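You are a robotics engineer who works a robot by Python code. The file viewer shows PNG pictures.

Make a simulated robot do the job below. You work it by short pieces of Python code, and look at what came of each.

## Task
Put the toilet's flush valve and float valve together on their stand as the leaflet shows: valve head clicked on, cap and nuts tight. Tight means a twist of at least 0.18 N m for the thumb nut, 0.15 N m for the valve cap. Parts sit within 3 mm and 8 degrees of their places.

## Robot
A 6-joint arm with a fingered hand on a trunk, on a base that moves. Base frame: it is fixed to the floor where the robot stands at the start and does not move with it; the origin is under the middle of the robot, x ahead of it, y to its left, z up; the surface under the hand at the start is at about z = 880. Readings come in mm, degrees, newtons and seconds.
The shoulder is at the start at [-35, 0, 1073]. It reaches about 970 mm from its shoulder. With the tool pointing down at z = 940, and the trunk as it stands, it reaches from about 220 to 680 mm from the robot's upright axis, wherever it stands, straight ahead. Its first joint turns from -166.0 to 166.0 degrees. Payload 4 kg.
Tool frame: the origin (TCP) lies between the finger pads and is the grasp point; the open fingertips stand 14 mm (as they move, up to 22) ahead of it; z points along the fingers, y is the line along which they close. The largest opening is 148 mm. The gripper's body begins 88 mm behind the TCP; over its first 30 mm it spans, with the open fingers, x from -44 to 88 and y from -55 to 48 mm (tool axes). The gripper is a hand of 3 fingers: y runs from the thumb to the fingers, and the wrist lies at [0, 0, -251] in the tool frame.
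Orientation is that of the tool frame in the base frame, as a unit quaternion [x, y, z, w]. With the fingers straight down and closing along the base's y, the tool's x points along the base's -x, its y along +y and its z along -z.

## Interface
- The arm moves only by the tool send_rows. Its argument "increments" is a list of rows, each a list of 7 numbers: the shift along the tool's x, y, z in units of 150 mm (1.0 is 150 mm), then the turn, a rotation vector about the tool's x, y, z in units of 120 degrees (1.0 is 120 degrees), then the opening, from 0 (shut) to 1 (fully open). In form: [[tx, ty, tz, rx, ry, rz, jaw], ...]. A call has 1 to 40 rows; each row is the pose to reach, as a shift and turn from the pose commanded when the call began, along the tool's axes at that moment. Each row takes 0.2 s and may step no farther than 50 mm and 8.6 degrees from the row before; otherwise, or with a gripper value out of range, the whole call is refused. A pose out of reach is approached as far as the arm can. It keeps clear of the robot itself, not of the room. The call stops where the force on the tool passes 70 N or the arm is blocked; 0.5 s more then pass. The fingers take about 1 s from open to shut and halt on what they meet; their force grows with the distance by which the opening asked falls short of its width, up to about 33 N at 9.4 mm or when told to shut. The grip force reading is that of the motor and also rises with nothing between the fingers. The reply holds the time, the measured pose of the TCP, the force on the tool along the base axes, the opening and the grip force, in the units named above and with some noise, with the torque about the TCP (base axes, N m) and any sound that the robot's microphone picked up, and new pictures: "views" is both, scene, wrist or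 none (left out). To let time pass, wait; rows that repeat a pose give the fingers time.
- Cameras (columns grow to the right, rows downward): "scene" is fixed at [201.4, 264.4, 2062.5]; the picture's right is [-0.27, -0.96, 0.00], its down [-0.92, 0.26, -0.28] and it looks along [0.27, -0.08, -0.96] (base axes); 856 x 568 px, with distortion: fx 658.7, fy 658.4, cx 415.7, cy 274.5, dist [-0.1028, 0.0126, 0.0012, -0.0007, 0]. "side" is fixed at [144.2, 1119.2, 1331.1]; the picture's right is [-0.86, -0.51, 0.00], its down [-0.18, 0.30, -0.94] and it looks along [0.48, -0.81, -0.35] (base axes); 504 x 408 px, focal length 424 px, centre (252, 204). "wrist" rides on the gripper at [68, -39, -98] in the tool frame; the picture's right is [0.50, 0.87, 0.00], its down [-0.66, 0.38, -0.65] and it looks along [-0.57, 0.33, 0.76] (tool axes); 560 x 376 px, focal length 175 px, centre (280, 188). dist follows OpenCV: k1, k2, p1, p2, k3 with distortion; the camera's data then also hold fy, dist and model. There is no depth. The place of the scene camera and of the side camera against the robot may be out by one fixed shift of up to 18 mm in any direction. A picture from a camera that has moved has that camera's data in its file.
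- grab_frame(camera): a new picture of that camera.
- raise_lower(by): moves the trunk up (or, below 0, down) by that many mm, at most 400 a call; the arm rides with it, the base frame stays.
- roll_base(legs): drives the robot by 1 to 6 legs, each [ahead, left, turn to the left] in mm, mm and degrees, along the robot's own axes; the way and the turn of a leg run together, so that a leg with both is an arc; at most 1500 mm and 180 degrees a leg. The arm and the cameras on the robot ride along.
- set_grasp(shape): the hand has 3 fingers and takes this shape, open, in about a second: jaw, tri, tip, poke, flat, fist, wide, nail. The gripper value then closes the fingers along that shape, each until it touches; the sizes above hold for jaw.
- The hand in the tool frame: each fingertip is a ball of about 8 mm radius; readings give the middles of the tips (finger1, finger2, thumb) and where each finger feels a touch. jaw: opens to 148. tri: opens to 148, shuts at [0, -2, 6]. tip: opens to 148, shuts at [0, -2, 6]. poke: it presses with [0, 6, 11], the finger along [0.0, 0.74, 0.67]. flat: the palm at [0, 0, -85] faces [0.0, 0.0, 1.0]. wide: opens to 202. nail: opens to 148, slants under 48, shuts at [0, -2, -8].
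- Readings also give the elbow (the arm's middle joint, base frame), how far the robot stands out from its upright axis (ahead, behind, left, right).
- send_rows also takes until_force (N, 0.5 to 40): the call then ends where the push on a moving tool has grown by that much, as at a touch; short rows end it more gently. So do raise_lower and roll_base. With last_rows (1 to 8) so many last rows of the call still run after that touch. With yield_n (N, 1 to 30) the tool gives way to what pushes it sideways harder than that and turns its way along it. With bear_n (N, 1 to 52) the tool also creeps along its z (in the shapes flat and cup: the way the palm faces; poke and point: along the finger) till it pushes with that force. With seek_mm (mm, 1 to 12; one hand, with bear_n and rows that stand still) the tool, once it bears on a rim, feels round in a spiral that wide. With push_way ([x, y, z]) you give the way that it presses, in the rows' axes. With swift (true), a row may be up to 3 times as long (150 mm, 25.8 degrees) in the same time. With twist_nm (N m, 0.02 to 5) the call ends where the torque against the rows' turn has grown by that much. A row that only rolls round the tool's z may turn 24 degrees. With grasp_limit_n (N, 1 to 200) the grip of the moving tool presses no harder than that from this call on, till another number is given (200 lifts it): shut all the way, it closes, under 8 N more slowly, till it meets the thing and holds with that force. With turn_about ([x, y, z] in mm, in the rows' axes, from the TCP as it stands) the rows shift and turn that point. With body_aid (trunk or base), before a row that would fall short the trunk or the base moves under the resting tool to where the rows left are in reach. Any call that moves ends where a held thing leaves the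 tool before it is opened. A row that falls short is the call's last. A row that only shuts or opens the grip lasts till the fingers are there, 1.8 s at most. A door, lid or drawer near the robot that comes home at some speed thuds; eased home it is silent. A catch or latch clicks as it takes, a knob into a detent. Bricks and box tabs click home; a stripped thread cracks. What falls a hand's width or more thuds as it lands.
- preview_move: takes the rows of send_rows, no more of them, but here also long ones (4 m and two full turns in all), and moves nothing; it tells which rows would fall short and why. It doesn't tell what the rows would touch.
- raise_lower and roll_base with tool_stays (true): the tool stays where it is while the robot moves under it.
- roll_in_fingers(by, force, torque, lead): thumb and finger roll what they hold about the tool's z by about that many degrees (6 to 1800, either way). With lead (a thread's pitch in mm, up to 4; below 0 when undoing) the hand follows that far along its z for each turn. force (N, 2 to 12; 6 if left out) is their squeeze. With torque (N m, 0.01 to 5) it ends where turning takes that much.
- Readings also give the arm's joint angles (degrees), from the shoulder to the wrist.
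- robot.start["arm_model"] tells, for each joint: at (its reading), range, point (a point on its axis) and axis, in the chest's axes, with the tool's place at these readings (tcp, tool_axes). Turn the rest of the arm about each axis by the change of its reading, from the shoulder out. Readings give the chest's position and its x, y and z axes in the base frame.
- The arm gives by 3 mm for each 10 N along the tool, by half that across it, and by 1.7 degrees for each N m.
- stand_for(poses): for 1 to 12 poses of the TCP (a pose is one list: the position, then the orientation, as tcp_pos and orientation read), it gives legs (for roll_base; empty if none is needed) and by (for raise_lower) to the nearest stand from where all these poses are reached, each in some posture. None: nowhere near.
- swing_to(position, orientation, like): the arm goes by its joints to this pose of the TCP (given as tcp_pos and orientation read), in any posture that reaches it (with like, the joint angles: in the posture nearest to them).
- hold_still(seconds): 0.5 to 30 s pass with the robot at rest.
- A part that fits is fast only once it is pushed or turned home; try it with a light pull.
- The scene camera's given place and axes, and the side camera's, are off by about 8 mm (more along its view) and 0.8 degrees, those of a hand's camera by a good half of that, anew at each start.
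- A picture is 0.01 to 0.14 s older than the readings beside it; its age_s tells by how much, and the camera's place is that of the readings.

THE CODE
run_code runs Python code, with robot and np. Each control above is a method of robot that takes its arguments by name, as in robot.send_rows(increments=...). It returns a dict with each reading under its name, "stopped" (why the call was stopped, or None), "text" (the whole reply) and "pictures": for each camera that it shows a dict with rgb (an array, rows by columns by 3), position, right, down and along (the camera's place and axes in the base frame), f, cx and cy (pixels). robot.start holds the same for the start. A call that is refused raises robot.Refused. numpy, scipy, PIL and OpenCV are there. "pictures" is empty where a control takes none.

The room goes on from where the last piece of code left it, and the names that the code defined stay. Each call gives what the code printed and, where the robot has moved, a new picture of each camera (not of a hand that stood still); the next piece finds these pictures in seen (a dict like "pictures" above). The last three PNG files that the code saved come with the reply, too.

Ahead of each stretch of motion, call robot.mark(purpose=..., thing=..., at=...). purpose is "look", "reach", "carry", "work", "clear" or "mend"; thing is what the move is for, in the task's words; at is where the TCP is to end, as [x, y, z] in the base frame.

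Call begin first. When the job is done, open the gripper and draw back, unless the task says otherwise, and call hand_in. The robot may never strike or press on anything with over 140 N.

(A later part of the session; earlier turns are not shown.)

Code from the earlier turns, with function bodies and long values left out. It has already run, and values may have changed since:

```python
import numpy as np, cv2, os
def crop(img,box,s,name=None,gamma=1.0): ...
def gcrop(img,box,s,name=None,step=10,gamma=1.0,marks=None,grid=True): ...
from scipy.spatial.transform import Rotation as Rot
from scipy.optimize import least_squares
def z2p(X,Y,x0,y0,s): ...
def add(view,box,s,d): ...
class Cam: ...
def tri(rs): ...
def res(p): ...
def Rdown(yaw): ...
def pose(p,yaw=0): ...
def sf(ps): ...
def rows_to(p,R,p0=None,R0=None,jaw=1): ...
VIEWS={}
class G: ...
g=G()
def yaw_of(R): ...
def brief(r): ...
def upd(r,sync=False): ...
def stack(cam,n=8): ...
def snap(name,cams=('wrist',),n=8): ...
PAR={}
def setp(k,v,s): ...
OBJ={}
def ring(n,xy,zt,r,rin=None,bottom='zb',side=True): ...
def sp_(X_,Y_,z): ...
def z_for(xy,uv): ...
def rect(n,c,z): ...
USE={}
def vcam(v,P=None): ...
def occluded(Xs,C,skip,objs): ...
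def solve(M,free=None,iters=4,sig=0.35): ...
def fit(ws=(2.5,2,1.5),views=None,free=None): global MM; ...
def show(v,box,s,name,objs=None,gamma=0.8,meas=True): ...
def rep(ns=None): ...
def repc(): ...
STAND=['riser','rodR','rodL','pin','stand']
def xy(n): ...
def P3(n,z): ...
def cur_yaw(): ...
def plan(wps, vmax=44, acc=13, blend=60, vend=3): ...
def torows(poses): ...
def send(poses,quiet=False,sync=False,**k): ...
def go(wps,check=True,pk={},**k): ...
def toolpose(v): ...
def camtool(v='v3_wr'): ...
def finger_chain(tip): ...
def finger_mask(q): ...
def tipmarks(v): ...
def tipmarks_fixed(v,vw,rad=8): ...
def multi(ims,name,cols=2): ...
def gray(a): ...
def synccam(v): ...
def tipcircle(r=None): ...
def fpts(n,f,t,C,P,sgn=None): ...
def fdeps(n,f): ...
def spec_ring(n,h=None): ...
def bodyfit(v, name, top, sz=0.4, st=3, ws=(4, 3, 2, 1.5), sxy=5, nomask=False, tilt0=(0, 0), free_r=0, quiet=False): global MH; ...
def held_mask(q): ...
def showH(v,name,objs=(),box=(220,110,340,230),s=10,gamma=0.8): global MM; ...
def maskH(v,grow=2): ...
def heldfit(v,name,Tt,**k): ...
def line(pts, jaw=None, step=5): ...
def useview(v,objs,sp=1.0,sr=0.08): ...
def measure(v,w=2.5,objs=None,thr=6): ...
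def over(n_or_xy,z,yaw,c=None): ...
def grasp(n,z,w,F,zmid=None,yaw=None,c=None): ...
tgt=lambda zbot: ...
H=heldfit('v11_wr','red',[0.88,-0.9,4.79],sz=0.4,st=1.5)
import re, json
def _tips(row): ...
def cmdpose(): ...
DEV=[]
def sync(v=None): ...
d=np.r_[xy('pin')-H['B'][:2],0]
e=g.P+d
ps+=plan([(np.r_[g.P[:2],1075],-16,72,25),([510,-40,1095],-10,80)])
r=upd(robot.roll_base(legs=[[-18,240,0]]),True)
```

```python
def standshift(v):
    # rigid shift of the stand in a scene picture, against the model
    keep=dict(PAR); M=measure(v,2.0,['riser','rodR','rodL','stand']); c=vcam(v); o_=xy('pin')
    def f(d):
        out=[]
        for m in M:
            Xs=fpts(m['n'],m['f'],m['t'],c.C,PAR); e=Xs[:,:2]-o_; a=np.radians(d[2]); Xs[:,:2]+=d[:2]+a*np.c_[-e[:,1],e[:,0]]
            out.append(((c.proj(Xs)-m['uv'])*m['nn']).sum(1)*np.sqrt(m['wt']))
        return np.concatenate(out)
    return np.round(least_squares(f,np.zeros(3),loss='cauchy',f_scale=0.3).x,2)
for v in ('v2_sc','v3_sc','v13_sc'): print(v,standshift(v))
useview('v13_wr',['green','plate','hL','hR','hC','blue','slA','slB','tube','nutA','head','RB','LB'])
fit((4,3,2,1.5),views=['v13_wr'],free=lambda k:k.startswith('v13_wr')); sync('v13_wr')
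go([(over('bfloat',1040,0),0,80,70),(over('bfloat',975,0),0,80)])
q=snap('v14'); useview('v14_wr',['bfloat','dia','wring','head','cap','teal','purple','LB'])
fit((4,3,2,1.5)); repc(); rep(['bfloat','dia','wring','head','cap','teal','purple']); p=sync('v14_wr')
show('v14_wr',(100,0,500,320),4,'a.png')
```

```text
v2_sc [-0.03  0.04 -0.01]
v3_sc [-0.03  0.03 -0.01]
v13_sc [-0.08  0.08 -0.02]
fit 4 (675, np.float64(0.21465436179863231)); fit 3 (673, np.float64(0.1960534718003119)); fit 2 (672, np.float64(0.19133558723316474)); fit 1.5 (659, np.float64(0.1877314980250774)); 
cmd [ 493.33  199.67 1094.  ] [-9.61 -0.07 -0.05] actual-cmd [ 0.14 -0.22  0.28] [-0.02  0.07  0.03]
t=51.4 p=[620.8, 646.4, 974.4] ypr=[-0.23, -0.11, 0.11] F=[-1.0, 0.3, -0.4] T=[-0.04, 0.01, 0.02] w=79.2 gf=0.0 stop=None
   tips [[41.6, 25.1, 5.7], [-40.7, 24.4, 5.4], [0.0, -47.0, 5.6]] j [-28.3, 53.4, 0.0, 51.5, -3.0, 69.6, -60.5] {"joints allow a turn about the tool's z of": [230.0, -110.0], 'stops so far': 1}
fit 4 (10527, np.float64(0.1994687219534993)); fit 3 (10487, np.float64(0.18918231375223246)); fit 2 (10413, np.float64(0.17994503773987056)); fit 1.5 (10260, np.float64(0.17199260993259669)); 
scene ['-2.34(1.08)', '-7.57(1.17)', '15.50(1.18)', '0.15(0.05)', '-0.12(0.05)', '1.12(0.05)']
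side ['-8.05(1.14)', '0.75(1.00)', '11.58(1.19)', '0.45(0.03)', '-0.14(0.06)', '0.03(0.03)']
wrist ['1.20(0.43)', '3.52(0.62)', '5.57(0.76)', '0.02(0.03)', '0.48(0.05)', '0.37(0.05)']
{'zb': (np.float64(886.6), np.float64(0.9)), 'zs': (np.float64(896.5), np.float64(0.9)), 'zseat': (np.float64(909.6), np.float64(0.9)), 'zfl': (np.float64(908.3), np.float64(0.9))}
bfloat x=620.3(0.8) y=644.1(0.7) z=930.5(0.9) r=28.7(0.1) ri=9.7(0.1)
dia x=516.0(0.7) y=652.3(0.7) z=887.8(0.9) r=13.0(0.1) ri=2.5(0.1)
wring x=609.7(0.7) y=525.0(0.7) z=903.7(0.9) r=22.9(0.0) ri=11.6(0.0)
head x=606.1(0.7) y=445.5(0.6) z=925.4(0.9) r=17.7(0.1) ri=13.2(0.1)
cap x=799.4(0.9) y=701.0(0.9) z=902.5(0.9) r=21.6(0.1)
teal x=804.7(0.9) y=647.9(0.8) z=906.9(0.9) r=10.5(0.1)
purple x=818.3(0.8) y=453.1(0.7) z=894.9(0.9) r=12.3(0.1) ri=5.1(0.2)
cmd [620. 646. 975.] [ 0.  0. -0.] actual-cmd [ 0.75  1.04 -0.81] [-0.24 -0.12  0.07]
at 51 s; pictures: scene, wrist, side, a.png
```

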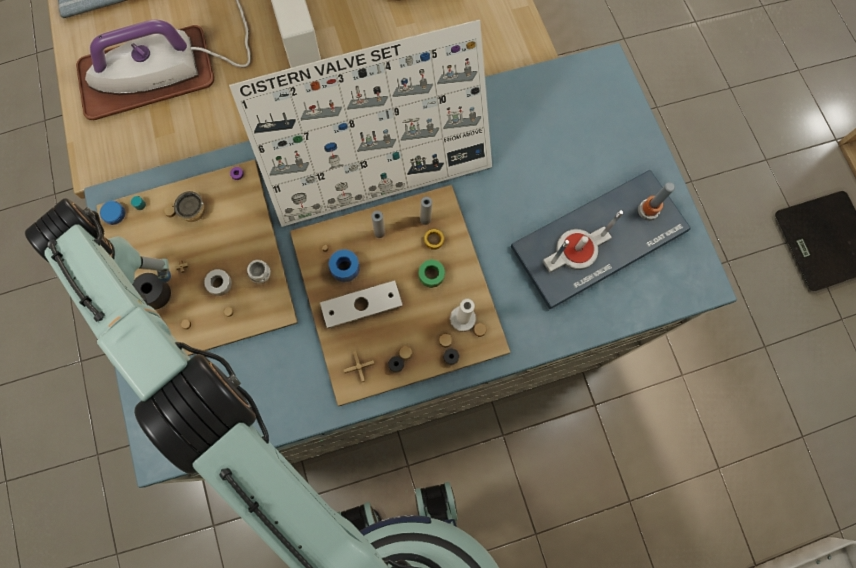

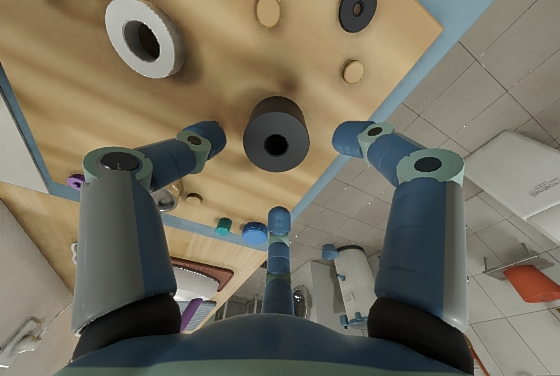

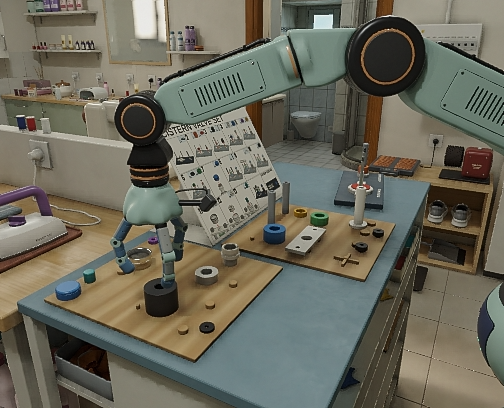

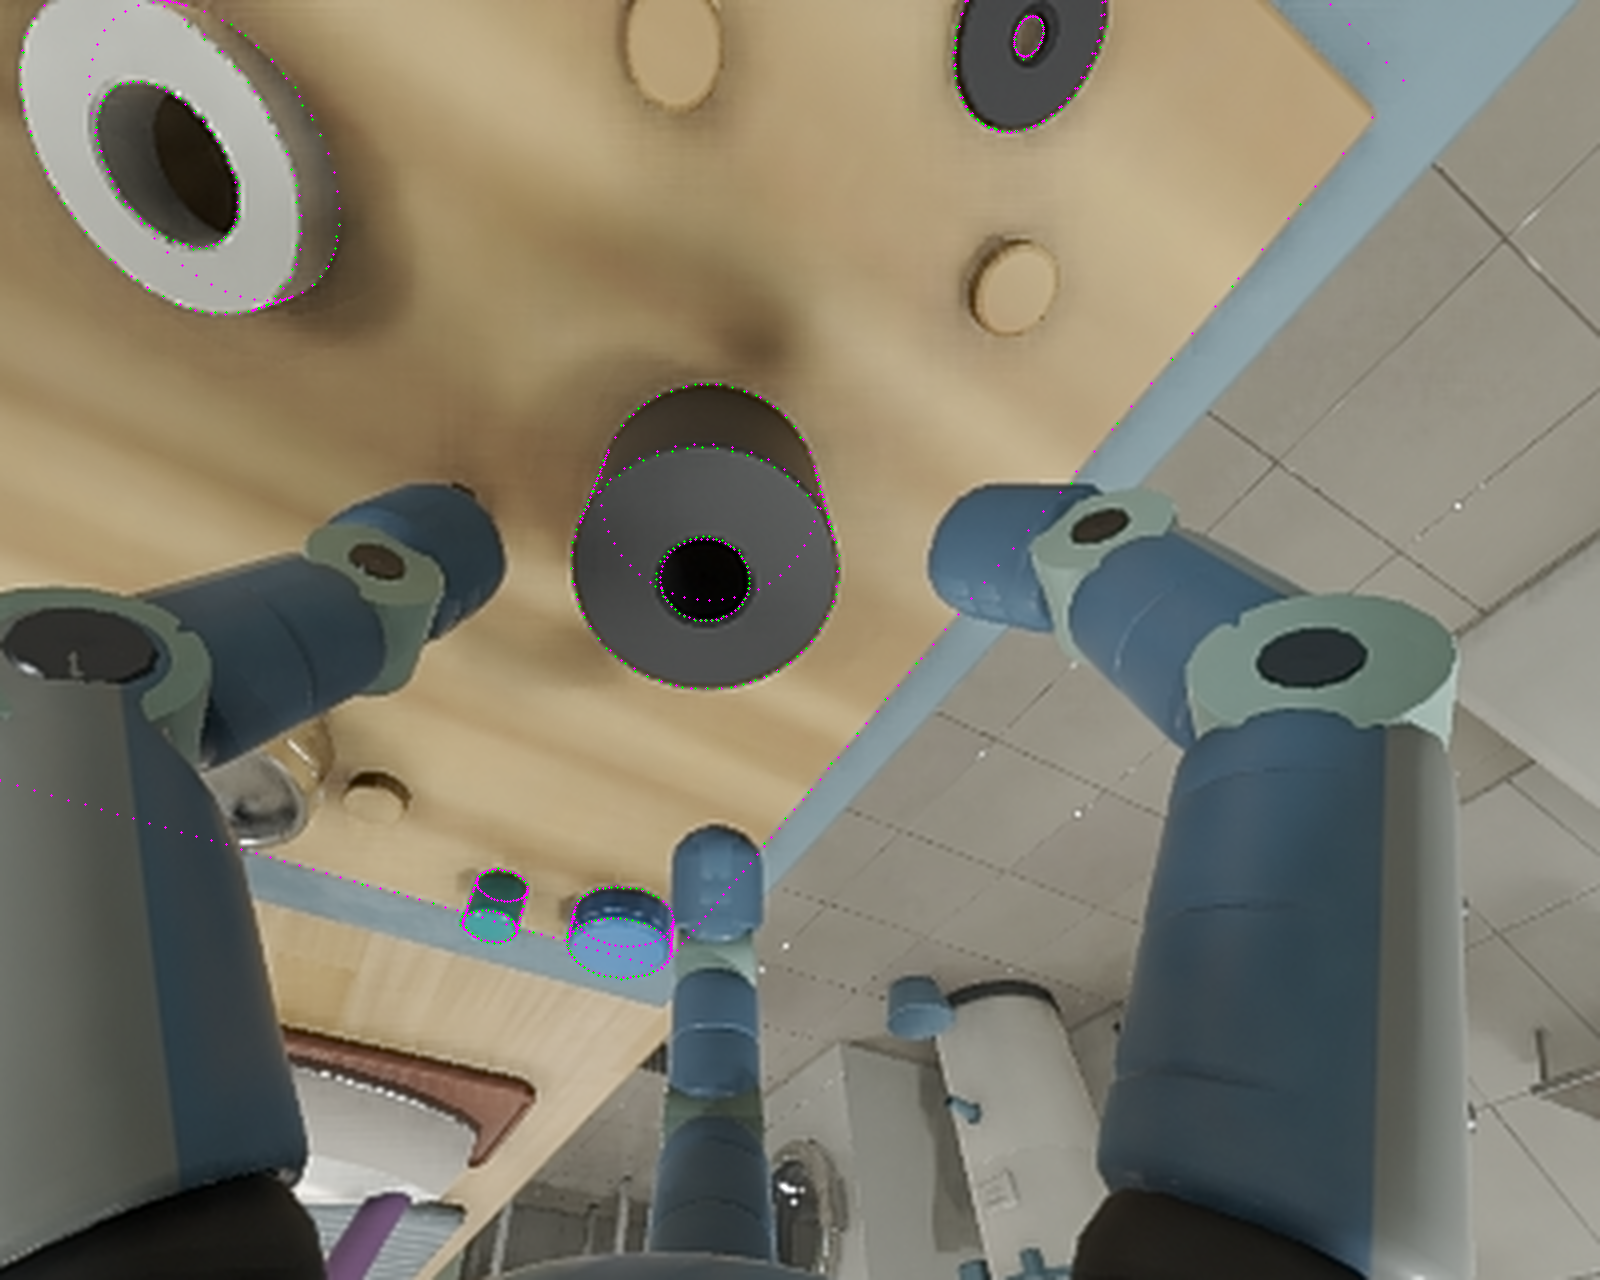

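```python
def cmdpose():
    rs=np.random.RandomState(1); rows=[]
    for rv in ([0,0,17],[0,0,-163],[171,20,0],[-15,168,0],[0,90,0],[-90,0,0]):
        d=rs.normal(size=3); d*=1400/np.linalg.norm(d); rows.append((d,Rot.from_rotvec(np.radians(rv))))
    rows[1]=(-rows[0][0]+[.3,.4,.5],rows[1][1]); rows[3]=(-rows[2][0]+[.5,.2,.3],rows[3][1]); rows[5]=(-rows[4][0]+[.4,.6,.7],rows[5][1])
    Y=np.array([_tips([*map(float,d/150),*map(float,np.degrees(R.as_rotvec())/120),float(g.jaw)]) for d,R in rows])
    T0=np.array(g.r['fingertips']); R0=Rot.from_quat(g.r['orientation'])
    def f(x):
        Rc=Rot.from_rotvec(x[3:6])*R0; T=x[6:].reshape(3,3)
        return (np.array([x[:3]+Rc.apply(d+R.apply(T)) for d,R in rows])-Y).ravel()
    o_=least_squares(f,np.r_[g.r['tcp_pos'],0,0,0,T0.ravel()]); g.tips=o_.x[6:].reshape(3,3)
    return o_.x[:3],Rot.from_rotvec(o_.x[3:6])*R0
p=sync('v14_wr'); print(g.tips)
r=grasp('bfloat',924.5,76,14)
q=snap('v15'); spec_ring('bfloat'); useview('v15_wr',['dia','wring','cap','teal','LB'])
H=bodyfit('v15_wr','bfloat',P3('bfloat',PAR['bfloat.z']),quiet=True); maskH('v15_wr'); fit((3,2,1.5),views=['v15_wr'],free=lambda k:k.startswith('v15_wr'))
H=bodyfit('v15_wr','bfloat',P3('bfloat',PAR['bfloat.z'])); Tt=H['Tt']; sync('v15_wr'); showH('v15_wr','a.png',box=(200,90,360,240),s=8)
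```

```text
cmd [619.79 645.94 975.24] [ 0.01  0.   -0.01] actual-cmd [ 0.96  1.09 -1.04] [-0.25 -0.12  0.07]
[[ 4.10430838e+01  2.39686377e+01  5.97460096e+00]
 [-4.10252759e+01  2.39198157e+01  5.86367288e+00]
 [ 3.47970070e-02 -4.71049725e+01  5.86265747e+00]]
t=54.4 p=[619.3, 646.0, 925.1] ypr=[-0.23, -0.11, 0.11] F=[-0.9, 0.2, 0.3] T=[0.0, 0.01, 0.01] w=51.7 gf=13.7 stop=None
   tips [[28.8, 17.2, 5.8], [-30.7, 16.8, 6.3], [0.2, -31.4, 4.0]] j [-28.0, 56.3, 0.0, 54.2, -3.1, 64.0, -60.4] {'touch': [[24.9, 14.0, 6.3], [-25.2, 14.9, 6.0], [1.7, -27.6, 5.0]], "joints allow a turn about the tool's z of": [230.0, -110.0], 'stops so far': 1}
fit 3 (292, np.float64(0.2625414771116483)); fit 2 (301, np.float64(0.2437181009135242)); fit 1.5 (291, np.float64(0.228574368230636)); 
bfloat (112, np.float64(0.1520673245158009)) top [619.24 646.29 931.25] bottom [619.79 646.47 887.33] tilt [-0.7 -0.2] sd [np.float64(0.12), np.float64(0.1), np.float64(0.15), np.float64(0.2), np.float64(0.24)] tool T,B [ 0.18  1.06 -7.12] [-0.31  1.08 36.8 ] {}
cmd [619.51 645.33 924.3 ] [0.02 0.01 0.01] actual-cmd [-0.09 -0.07 -0.17] [-0.17 -0.07  0.2 ]
at 54 s; pictures: scene, wrist, side, a.png
```

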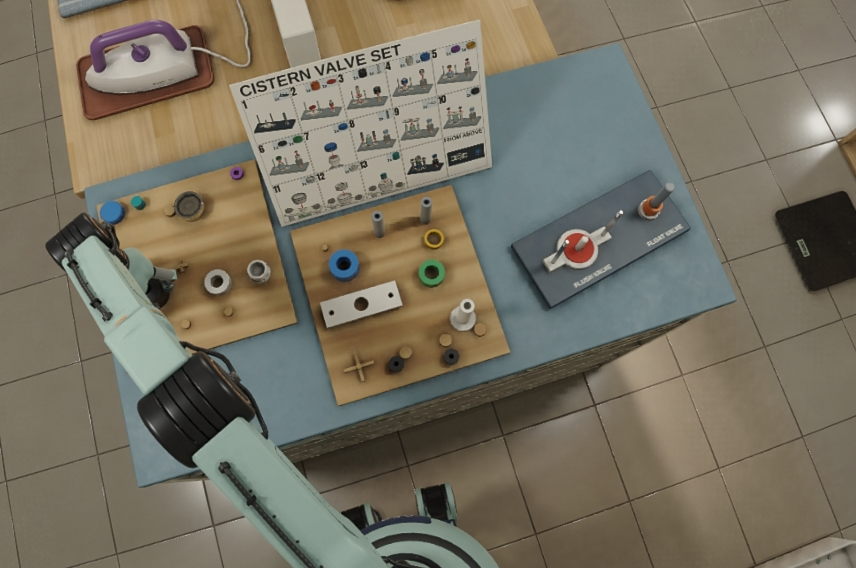

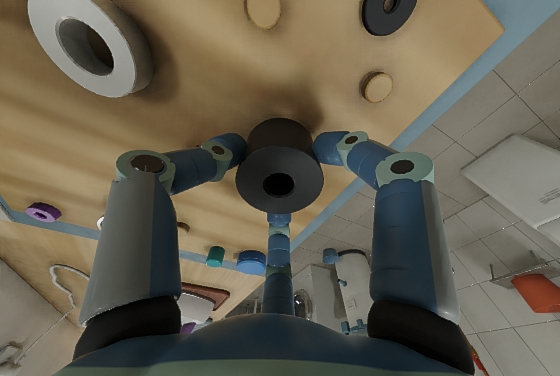

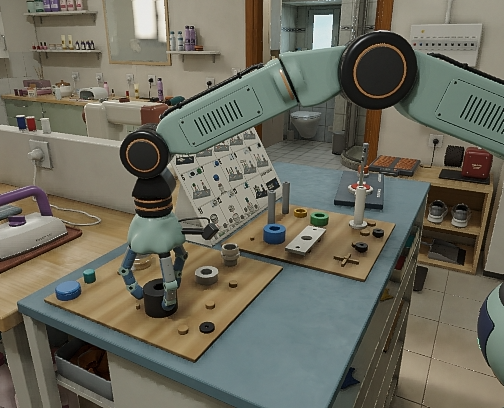

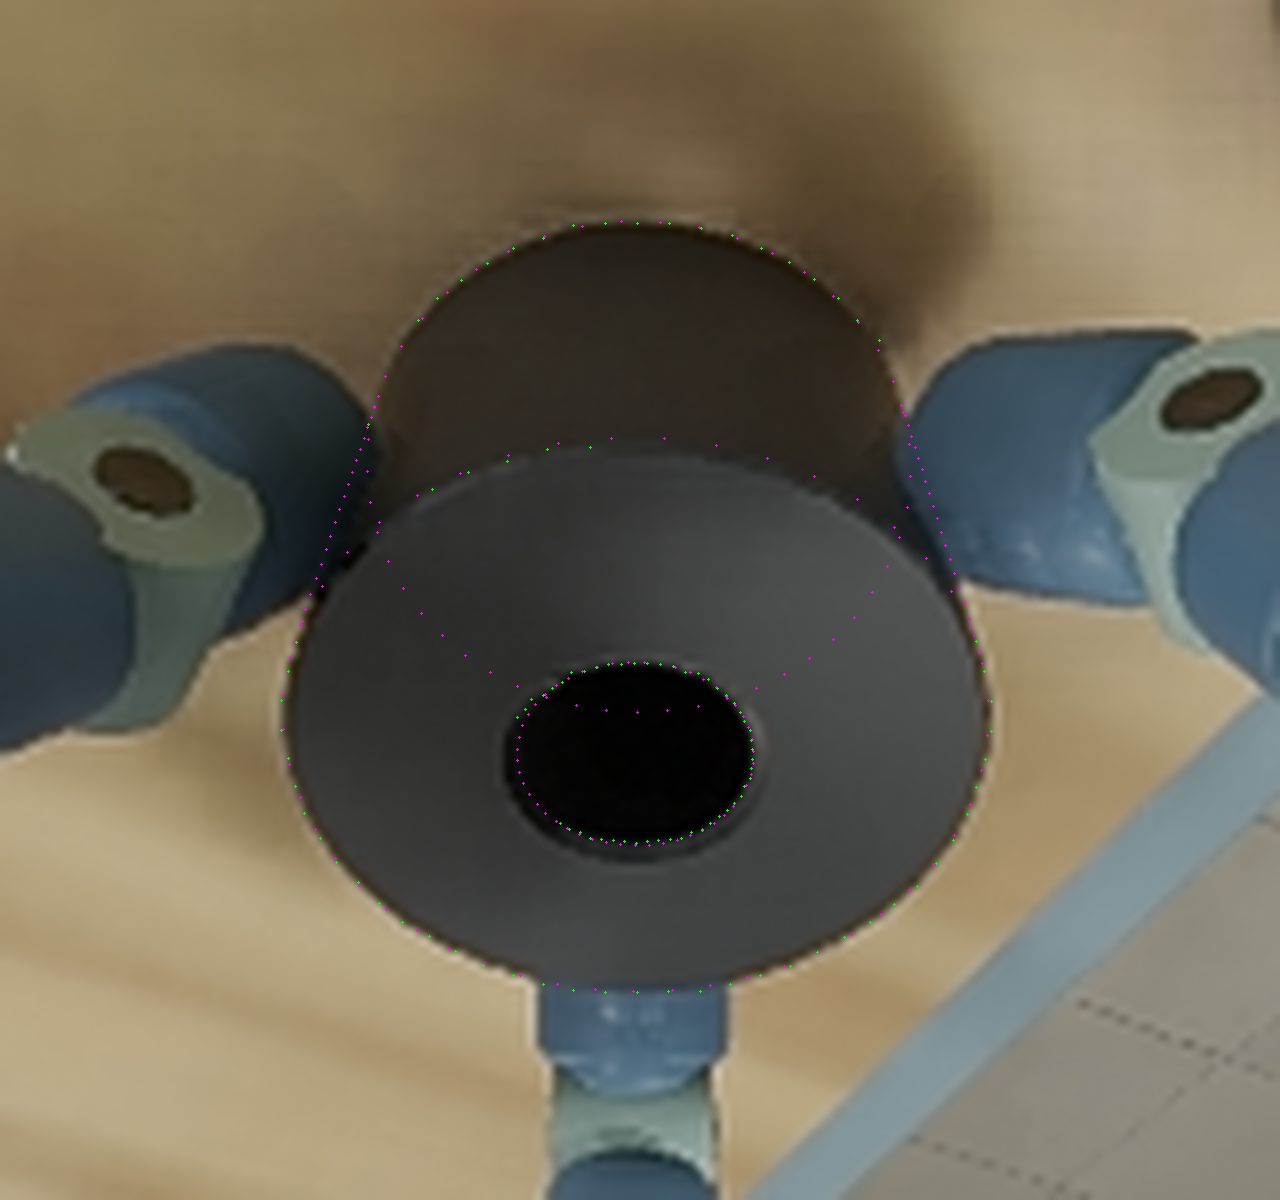

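```python
def base(): return np.array(g.r['robot x, y, heading'])
def walk_to(pts,**k):
    # pts: list of (x,y[,heading]) in the base frame; straight legs
    b=base(); legs=[]
    for p in pts:
        h=np.radians(b[2]); d=np.array(p[:2])-b[:2]
        legs.append([float(d[0]*np.cos(h)+d[1]*np.sin(h)),float(-d[0]*np.sin(h)+d[1]*np.cos(h)),0.0]); b=np.r_[p[:2],b[2]]
    r=upd(robot.roll_base(legs=legs,**k),True); brief(r); print('base',base(),r['trunk travel left (down, up)']); sync(); return r
Bt=H['Bt']
robot.mark(purpose='carry',thing='black float onto the riser',at=[543,-290,970])
stepv=np.array([52,115])-base()[:2]
e=over('riser',1100,0,Bt)-np.r_[stepv,0]
go([(np.r_[g.P[:2]-[15,10],1070],0,0,110),(e,0,0)])
walk_to([(52,115)])
q=snap('v16'); useview('v16_wr',STAND)
H=heldfit('v16_wr','bfloat',Tt,quiet=True); maskH('v16_wr')
ring('ocol',xy('riser'),932,15.9,None,bottom='zfl'); USE['v16_wr'].append('ocol')
OBJ['ocol']['F']=[('circ','ocol.z','ocol.r','all'),('circ','zfl','ocol.r','near')]
fit((4,3,2,1.5)); repc(); rep(STAND+['ocol']); p=sync('v16_wr')
H=heldfit('v16_wr','bfloat',Tt)
showH('v16_wr','a.png',STAND+['ocol'],box=(180,20,480,230),s=5)
```

```text
t=59.4 p=[528.3, -76.1, 1100.4] ypr=[-0.11, 0.0, -0.0] F=[0.2, -0.7, -1.3] T=[0.0, 0.01, -0.02] w=51.7 gf=14.5 stop=None
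   tips [[29.7, 17.0, 4.7], [-29.6, 17.0, 4.7], [0.2, -31.4, 4.0]] j [40.3, 42.5, 0.0, 52.9, 4.0, 80.1, -130.5] {'touch': [[25.2, 14.1, 5.2], [-25.0, 14.9, 5.5], [0.7, -27.1, 5.3]], "joints allow a turn about the tool's z of": [300.0, -40.0], 'stops so far': 1}
t=61.9 p=[539.9, -301.2, 1101.6] ypr=[-0.57, -0.0, 0.11] F=[0.1, -0.7, -0.1] T=[0.02, 0.0, 0.02] w=51.7 gf=14.2 stop=None
   tips [[29.7, 17.0, 4.7], [-29.7, 16.8, 5.2], [0.2, -31.4, 4.0]] j [40.3, 42.4, 0.0, 53.0, 4.0, 80.0, -130.5] {'touch': [[25.0, 13.5, 4.4], [-24.7, 14.4, 5.4], [0.4, -26.6, 5.4]], 'stops so far': 1}
base [ 52.1 110.3  -0.3] [-295.0, 21.0]
fit 4 (11023, np.float64(0.19992211992196587)); fit 3 (10988, np.float64(0.1913983125749395)); fit 2 (10911, np.float64(0.18222785737483682)); fit 1.5 (10730, np.float64(0.17407077621005249)); 
scene ['-2.23(1.06)', '-7.35(1.15)', '15.99(1.11)', '0.15(0.05)', '-0.12(0.04)', '1.12(0.04)']
side ['-7.46(1.02)', '0.66(0.99)', '11.98(1.08)', '0.44(0.03)', '-0.13(0.05)', '0.02(0.03)']
wrist ['1.17(0.42)', '3.39(0.61)', '5.46(0.75)', '0.02(0.03)', '0.48(0.04)', '0.37(0.04)']
{'zb': (np.float64(886.9), np.float64(0.9)), 'zs': (np.float64(896.6), np.float64(0.9)), 'zseat': (np.float64(909.5), np.float64(0.9)), 'zfl': (np.float64(908.6), np.float64(0.9))}
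riser x=542.7(0.6) y=-289.7(0.6) z=1012.0(0.9) r=8.7(0.0) rf=20.1(0.0)
rodR x=515.5(0.6) y=-182.4(0.5) z=1024.6(0.9) r=3.8(0.0)
rodL x=488.2(0.6) y=-75.6(0.5) z=1025.2(0.9) r=3.6(0.1)
pin x=501.7(0.6) y=-129.0(0.5) z=962.8(0.9) r=5.5(0.1) rf=37.9(0.1)
stand x=516.6(0.6) y=-187.6(0.5) a=14.2(0.1) u=70.0(0.1) v=160.6(0.2)
ocol x=544.1(0.7) y=-289.6(0.6) z=930.5(1.6) r=16.5(0.2)
cmd [ 538.61 -299.57 1100.78] [-0.47  0.03  0.01] actual-cmd [ 0.41 -2.05  1.14] [-0.   -0.1   0.06]
bfloat (123, np.float64(0.14731595488393356)) top [ 539.   -300.88 1109.22] bottom [ 539.32 -300.73 1065.3 ] tilt [-0.4 -0.2] sd [np.float64(0.12), np.float64(0.09), np.float64(0.14), np.float64(0.21), np.float64(0.23)] tool T,B [ 0.02  0.75 -7.3 ] [-0.25  0.86 36.62] {}
at 62 s; pictures: scene, wrist, side, a.png
```

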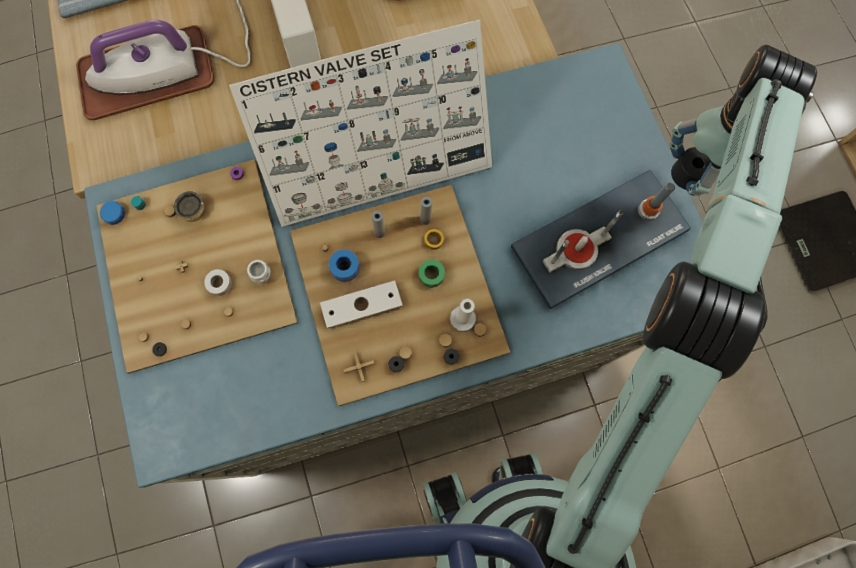

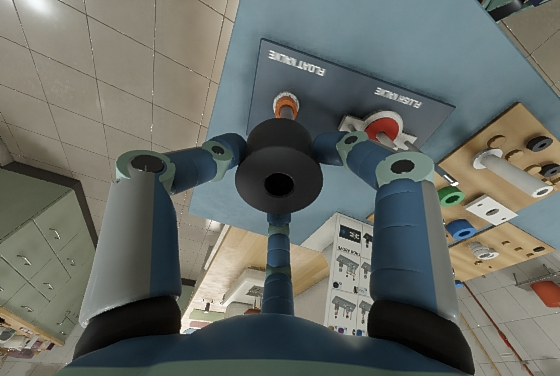

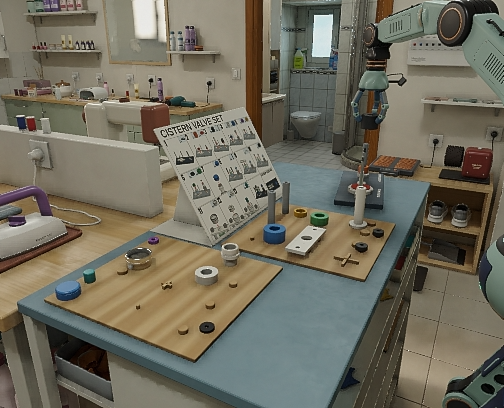

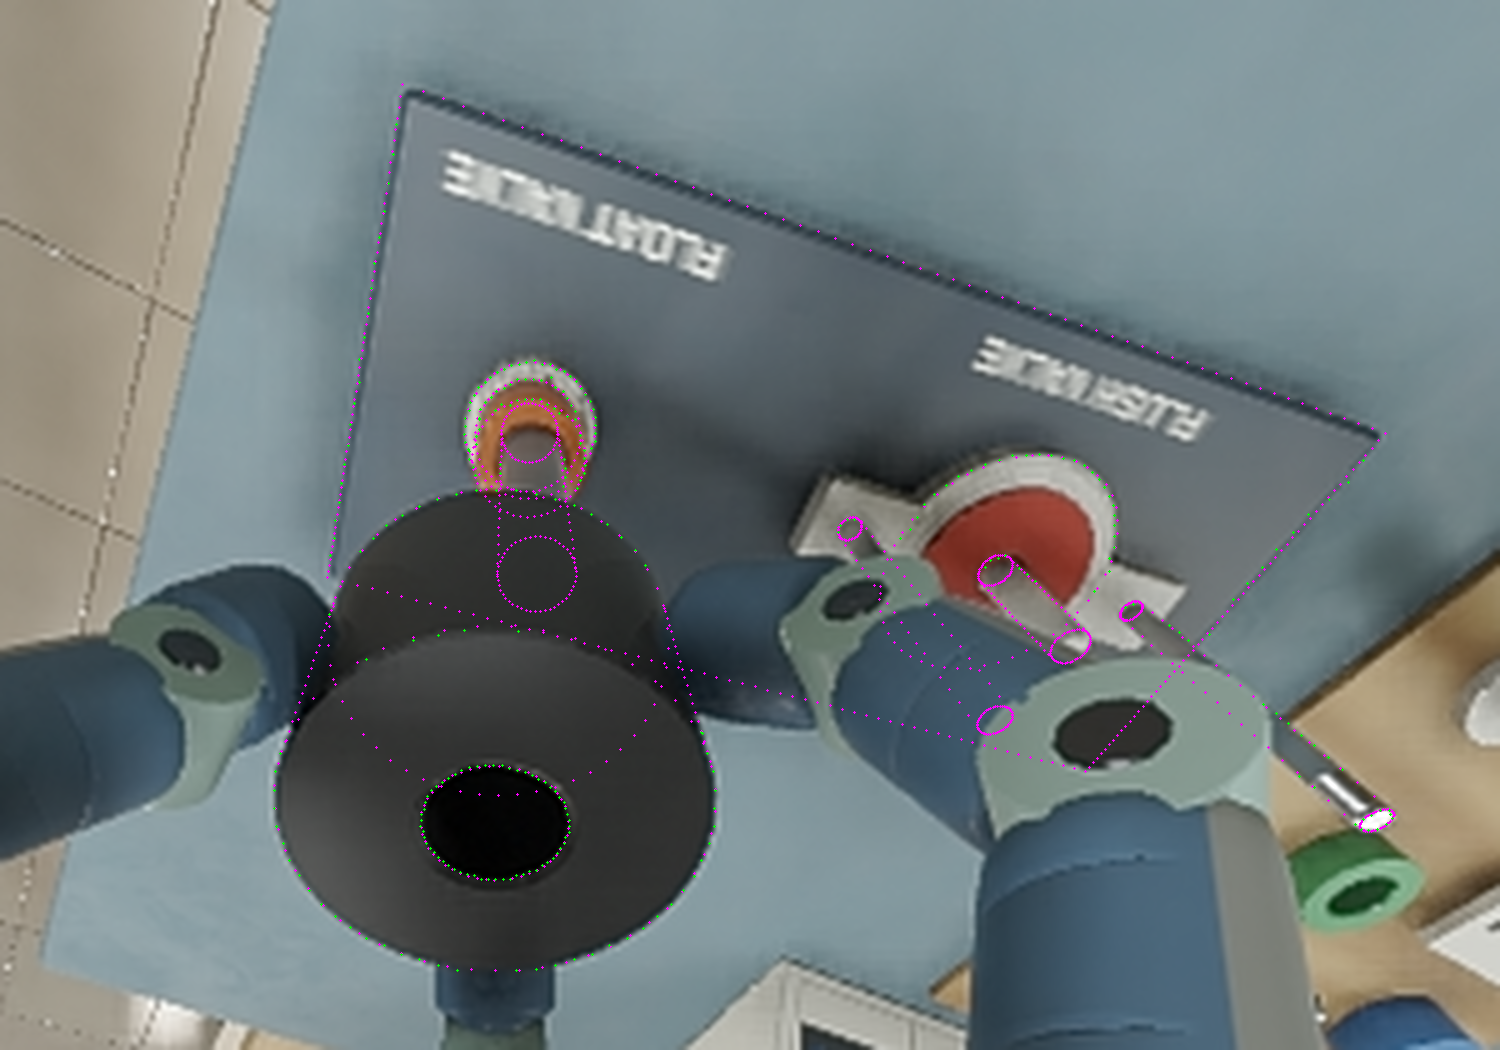

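```python
def aim(target_xy,zbot,Bt,k=0.0,R=None):
    R=R or Rdown(g.yaw); return np.r_[np.array(target_xy[:2]),zbot]-R.apply(Bt)-k*DEV[-1][2]*[1,1,0]
def lineR(pts,R=None,step=5,jaw=None):
    R=R or Rdown(g.yaw); return [(p[0],R,p[2],p[3]) for p in line(pts,jaw,step)]
Bt=H['Bt']
r=send(lineR([aim(xy('riser'),1035,Bt,0.3),aim(xy('riser'),997,Bt,0.3)]),until_force=6)
q=snap('v17'); useview('v17_wr',STAND+['ocol']); VIEWS['v17_wr']['polys']=VIEWS['v16_wr']['polys']
fit((4,3,2,1.5),views=['v17_wr'],free=lambda k:k.startswith('v17_wr')); p=sync('v17_wr'); H=heldfit('v17_wr','bfloat',Tt); print(xy('riser'))
```

```text
t=65.3 p=[542.2, -288.5, 1034.5] ypr=[-0.57, -0.0, 0.11] F=[-1.2, -0.7, -1.5] T=[0.0, 0.01, -0.02] w=51.7 gf=14.2 stop=None
   tips [[29.7, 17.0, 4.7], [-29.1, 17.0, 4.8], [0.2, -31.4, 4.0]] j [38.9, 43.7, 0.0, 61.8, 4.0, 69.9, -129.8] {'touch': [[25.4, 13.4, 5.1], [-25.3, 15.1, 4.6], [1.5, -27.8, 5.7]], "joints allow a turn about the tool's z of": [300.0, -40.0], 'stops so far': 1}
fit 4 (175, np.float64(0.3036657162462285)); fit 3 (172, np.float64(0.2837643142245825)); fit 2 (171, np.float64(0.27658234766106815)); fit 1.5 (168, np.float64(0.2622095152495221)); 
cmd [ 542.43 -289.96 1033.64] [-0.46 -0.01 -0.02] actual-cmd [-0.31 -0.22  1.16] [ 0.03  0.05 -0.06]
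bfloat (121, np.float64(0.14223571341383587)) top [ 541.85 -289.36 1042.08] bottom [ 542.2  -289.45  998.16] tilt [-0.4  0.1] sd [np.float64(0.12), np.float64(0.09), np.float64(0.15), np.float64(0.22), np.float64(0.23)] tool T,B [ 0.27  0.8  -7.28] [-0.1   0.78 36.63] {}
[ 542.73790124 -289.73020935]
at 65 s; pictures: scene, wrist, side
```

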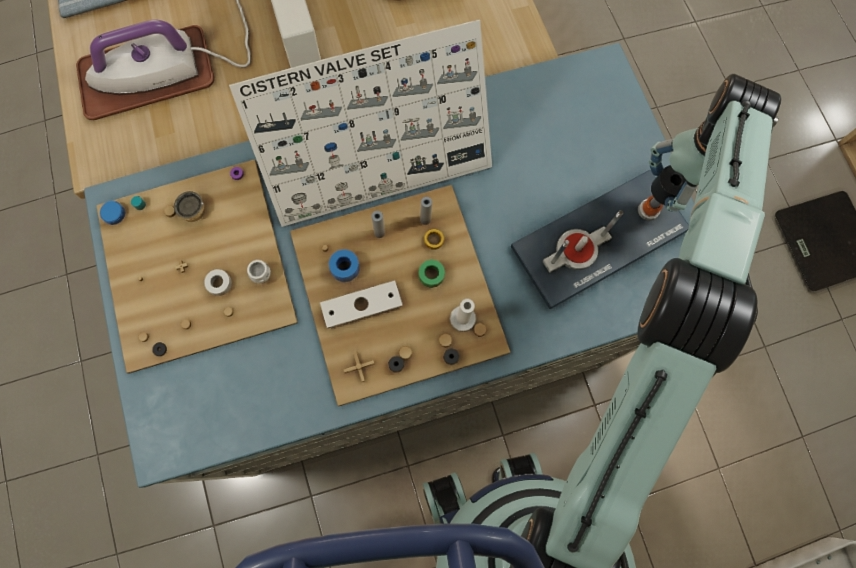

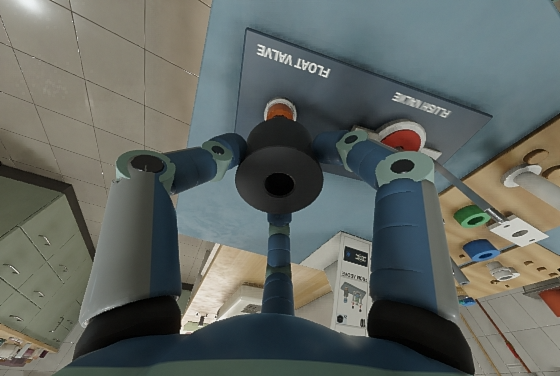

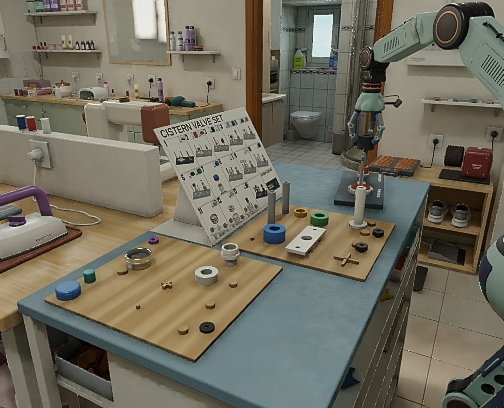

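```python
def slide_release(e,w,vmax=18,acc=6,**k):
    ps=plan([(e,g.yaw,0)],vmax=vmax,acc=acc); ps+=[(np.array(e),ps[-1][1],w/148,g.yaw)]
    return send(ps,**k)
r=slide_release(np.r_[g.P[:2]+[0.3,-0.2],968.3],74)
q=snap('v18',n=4)
robot.mark(purpose='reach',thing='white overflow tube',at=[433,109,982])
go([(np.r_[g.P[:2],1078],-2,74,42),(over('tube',1075,-16),-16,48,35),(over('tube',1030,-16),-16,48)])
q=snap('v19'); useview('v19_wr',['tube','nutB','nutA','green','yellow','plate','hR','hC','hL','blue','slA','slB','RB'])
fit((4,3,2,1.5)); repc(); rep(['tube','nutB','nutA','green','yellow','slA','slB']); p=sync('v19_wr')
show('v19_wr',(170,30,490,280),5,'a.png')
gcrop(VIEWS['v18_wr']['rgb'],(150,60,410,260),5,'b.png',gamma=0.7,grid=False)
gcrop(q['rgb'],(240,90,320,180),14,'c.png',grid=False)
```

```text
t=67.8 p=[544.5, -291.0, 967.3] ypr=[-0.57, -0.0, 0.11] F=[-0.2, 0.3, -0.1] T=[0.05, 0.02, 0.01] w=74.2 gf=0.0 stop=None
   tips [[39.1, 22.2, 5.5], [-39.1, 22.5, 5.1], [0.0, -45.2, 5.9]] j [38.5, 48.1, 0.0, 64.6, 4.2, 62.6, -130.0] {"joints allow a turn about the tool's z of": [300.0, -40.0], 'stops so far': 1}
t=71.6 p=[433.5, 112.2, 1029.3] ypr=[-15.98, 0.34, 0.05] F=[0.8, 0.1, 0.6] T=[-0.03, 0.0, 0.0] w=47.5 gf=0.0 stop=None
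   tips [[27.8, 16.0, 5.6], [-28.2, 16.1, 6.2], [-0.1, -32.2, 6.1]] j [-0.7, 8.4, 0.0, 121.2, -0.1, 44.5, -73.3] {"joints allow a turn about the tool's z of": [240.0, -100.0], 'stops so far': 1}
fit 4 (11896, np.float64(0.20001359734072074)); fit 3 (11846, np.float64(0.19104766697733283)); fit 2 (11773, np.float64(0.1814997562473433)); fit 1.5 (11586, np.float64(0.1736637129467757)); 
scene ['-2.45(1.03)', '-7.44(1.13)', '16.15(1.09)', '0.16(0.05)', '-0.13(0.04)', '1.12(0.04)']
side ['-7.51(1.00)', '0.54(0.99)', '12.03(1.06)', '0.46(0.03)', '-0.13(0.05)', '0.03(0.03)']
wrist ['1.18(0.41)', '3.42(0.61)', '5.51(0.75)', '-0.00(0.03)', '0.47(0.04)', '0.36(0.04)']
{'zb': (np.float64(886.8), np.float64(0.9)), 'zs': (np.float64(896.4), np.float64(0.9)), 'zseat': (np.float64(909.3), np.float64(0.9)), 'zfl': (np.float64(908.4), np.float64(0.9))}
tube x=433.1(0.5) y=109.8(0.5) z=990.5(0.9) r=11.8(0.0) ri=6.4(0.0) zf=895.2(0.9) rf=22.5(0.1)
nutB x=370.6(0.5) y=149.0(0.5) z=901.9(0.9) r=13.8(0.1) ri=4.4(0.1)
nutA x=382.5(0.5) y=246.2(0.5) z=902.5(0.9) r=13.5(0.1) ri=4.5(0.1)
green x=526.2(0.5) y=143.0(0.5) z=907.9(0.9) r=23.4(0.1) ri=12.8(0.1)
yellow x=590.4(0.5) y=120.9(0.5) z=899.9(0.9) r=18.0(0.1) ri=12.5(0.1)
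slA x=629.9(0.6) y=215.3(0.5) z=975.7(0.9) r=9.3(0.1) ri=4.1(0.1)
slB x=633.9(0.6) y=125.6(0.5) z=975.7(0.9) r=9.4(0.1) ri=4.2(0.1)
cmd [ 432.73  111.07 1030.28] [-1.6e+01  0.0e+00  1.0e-02] actual-cmd [ 1.22  0.31 -0.3 ] [-0.06  0.23  0.04]
at 72 s; pictures: scene, wrist, side, a.png, b.png, c.png
```

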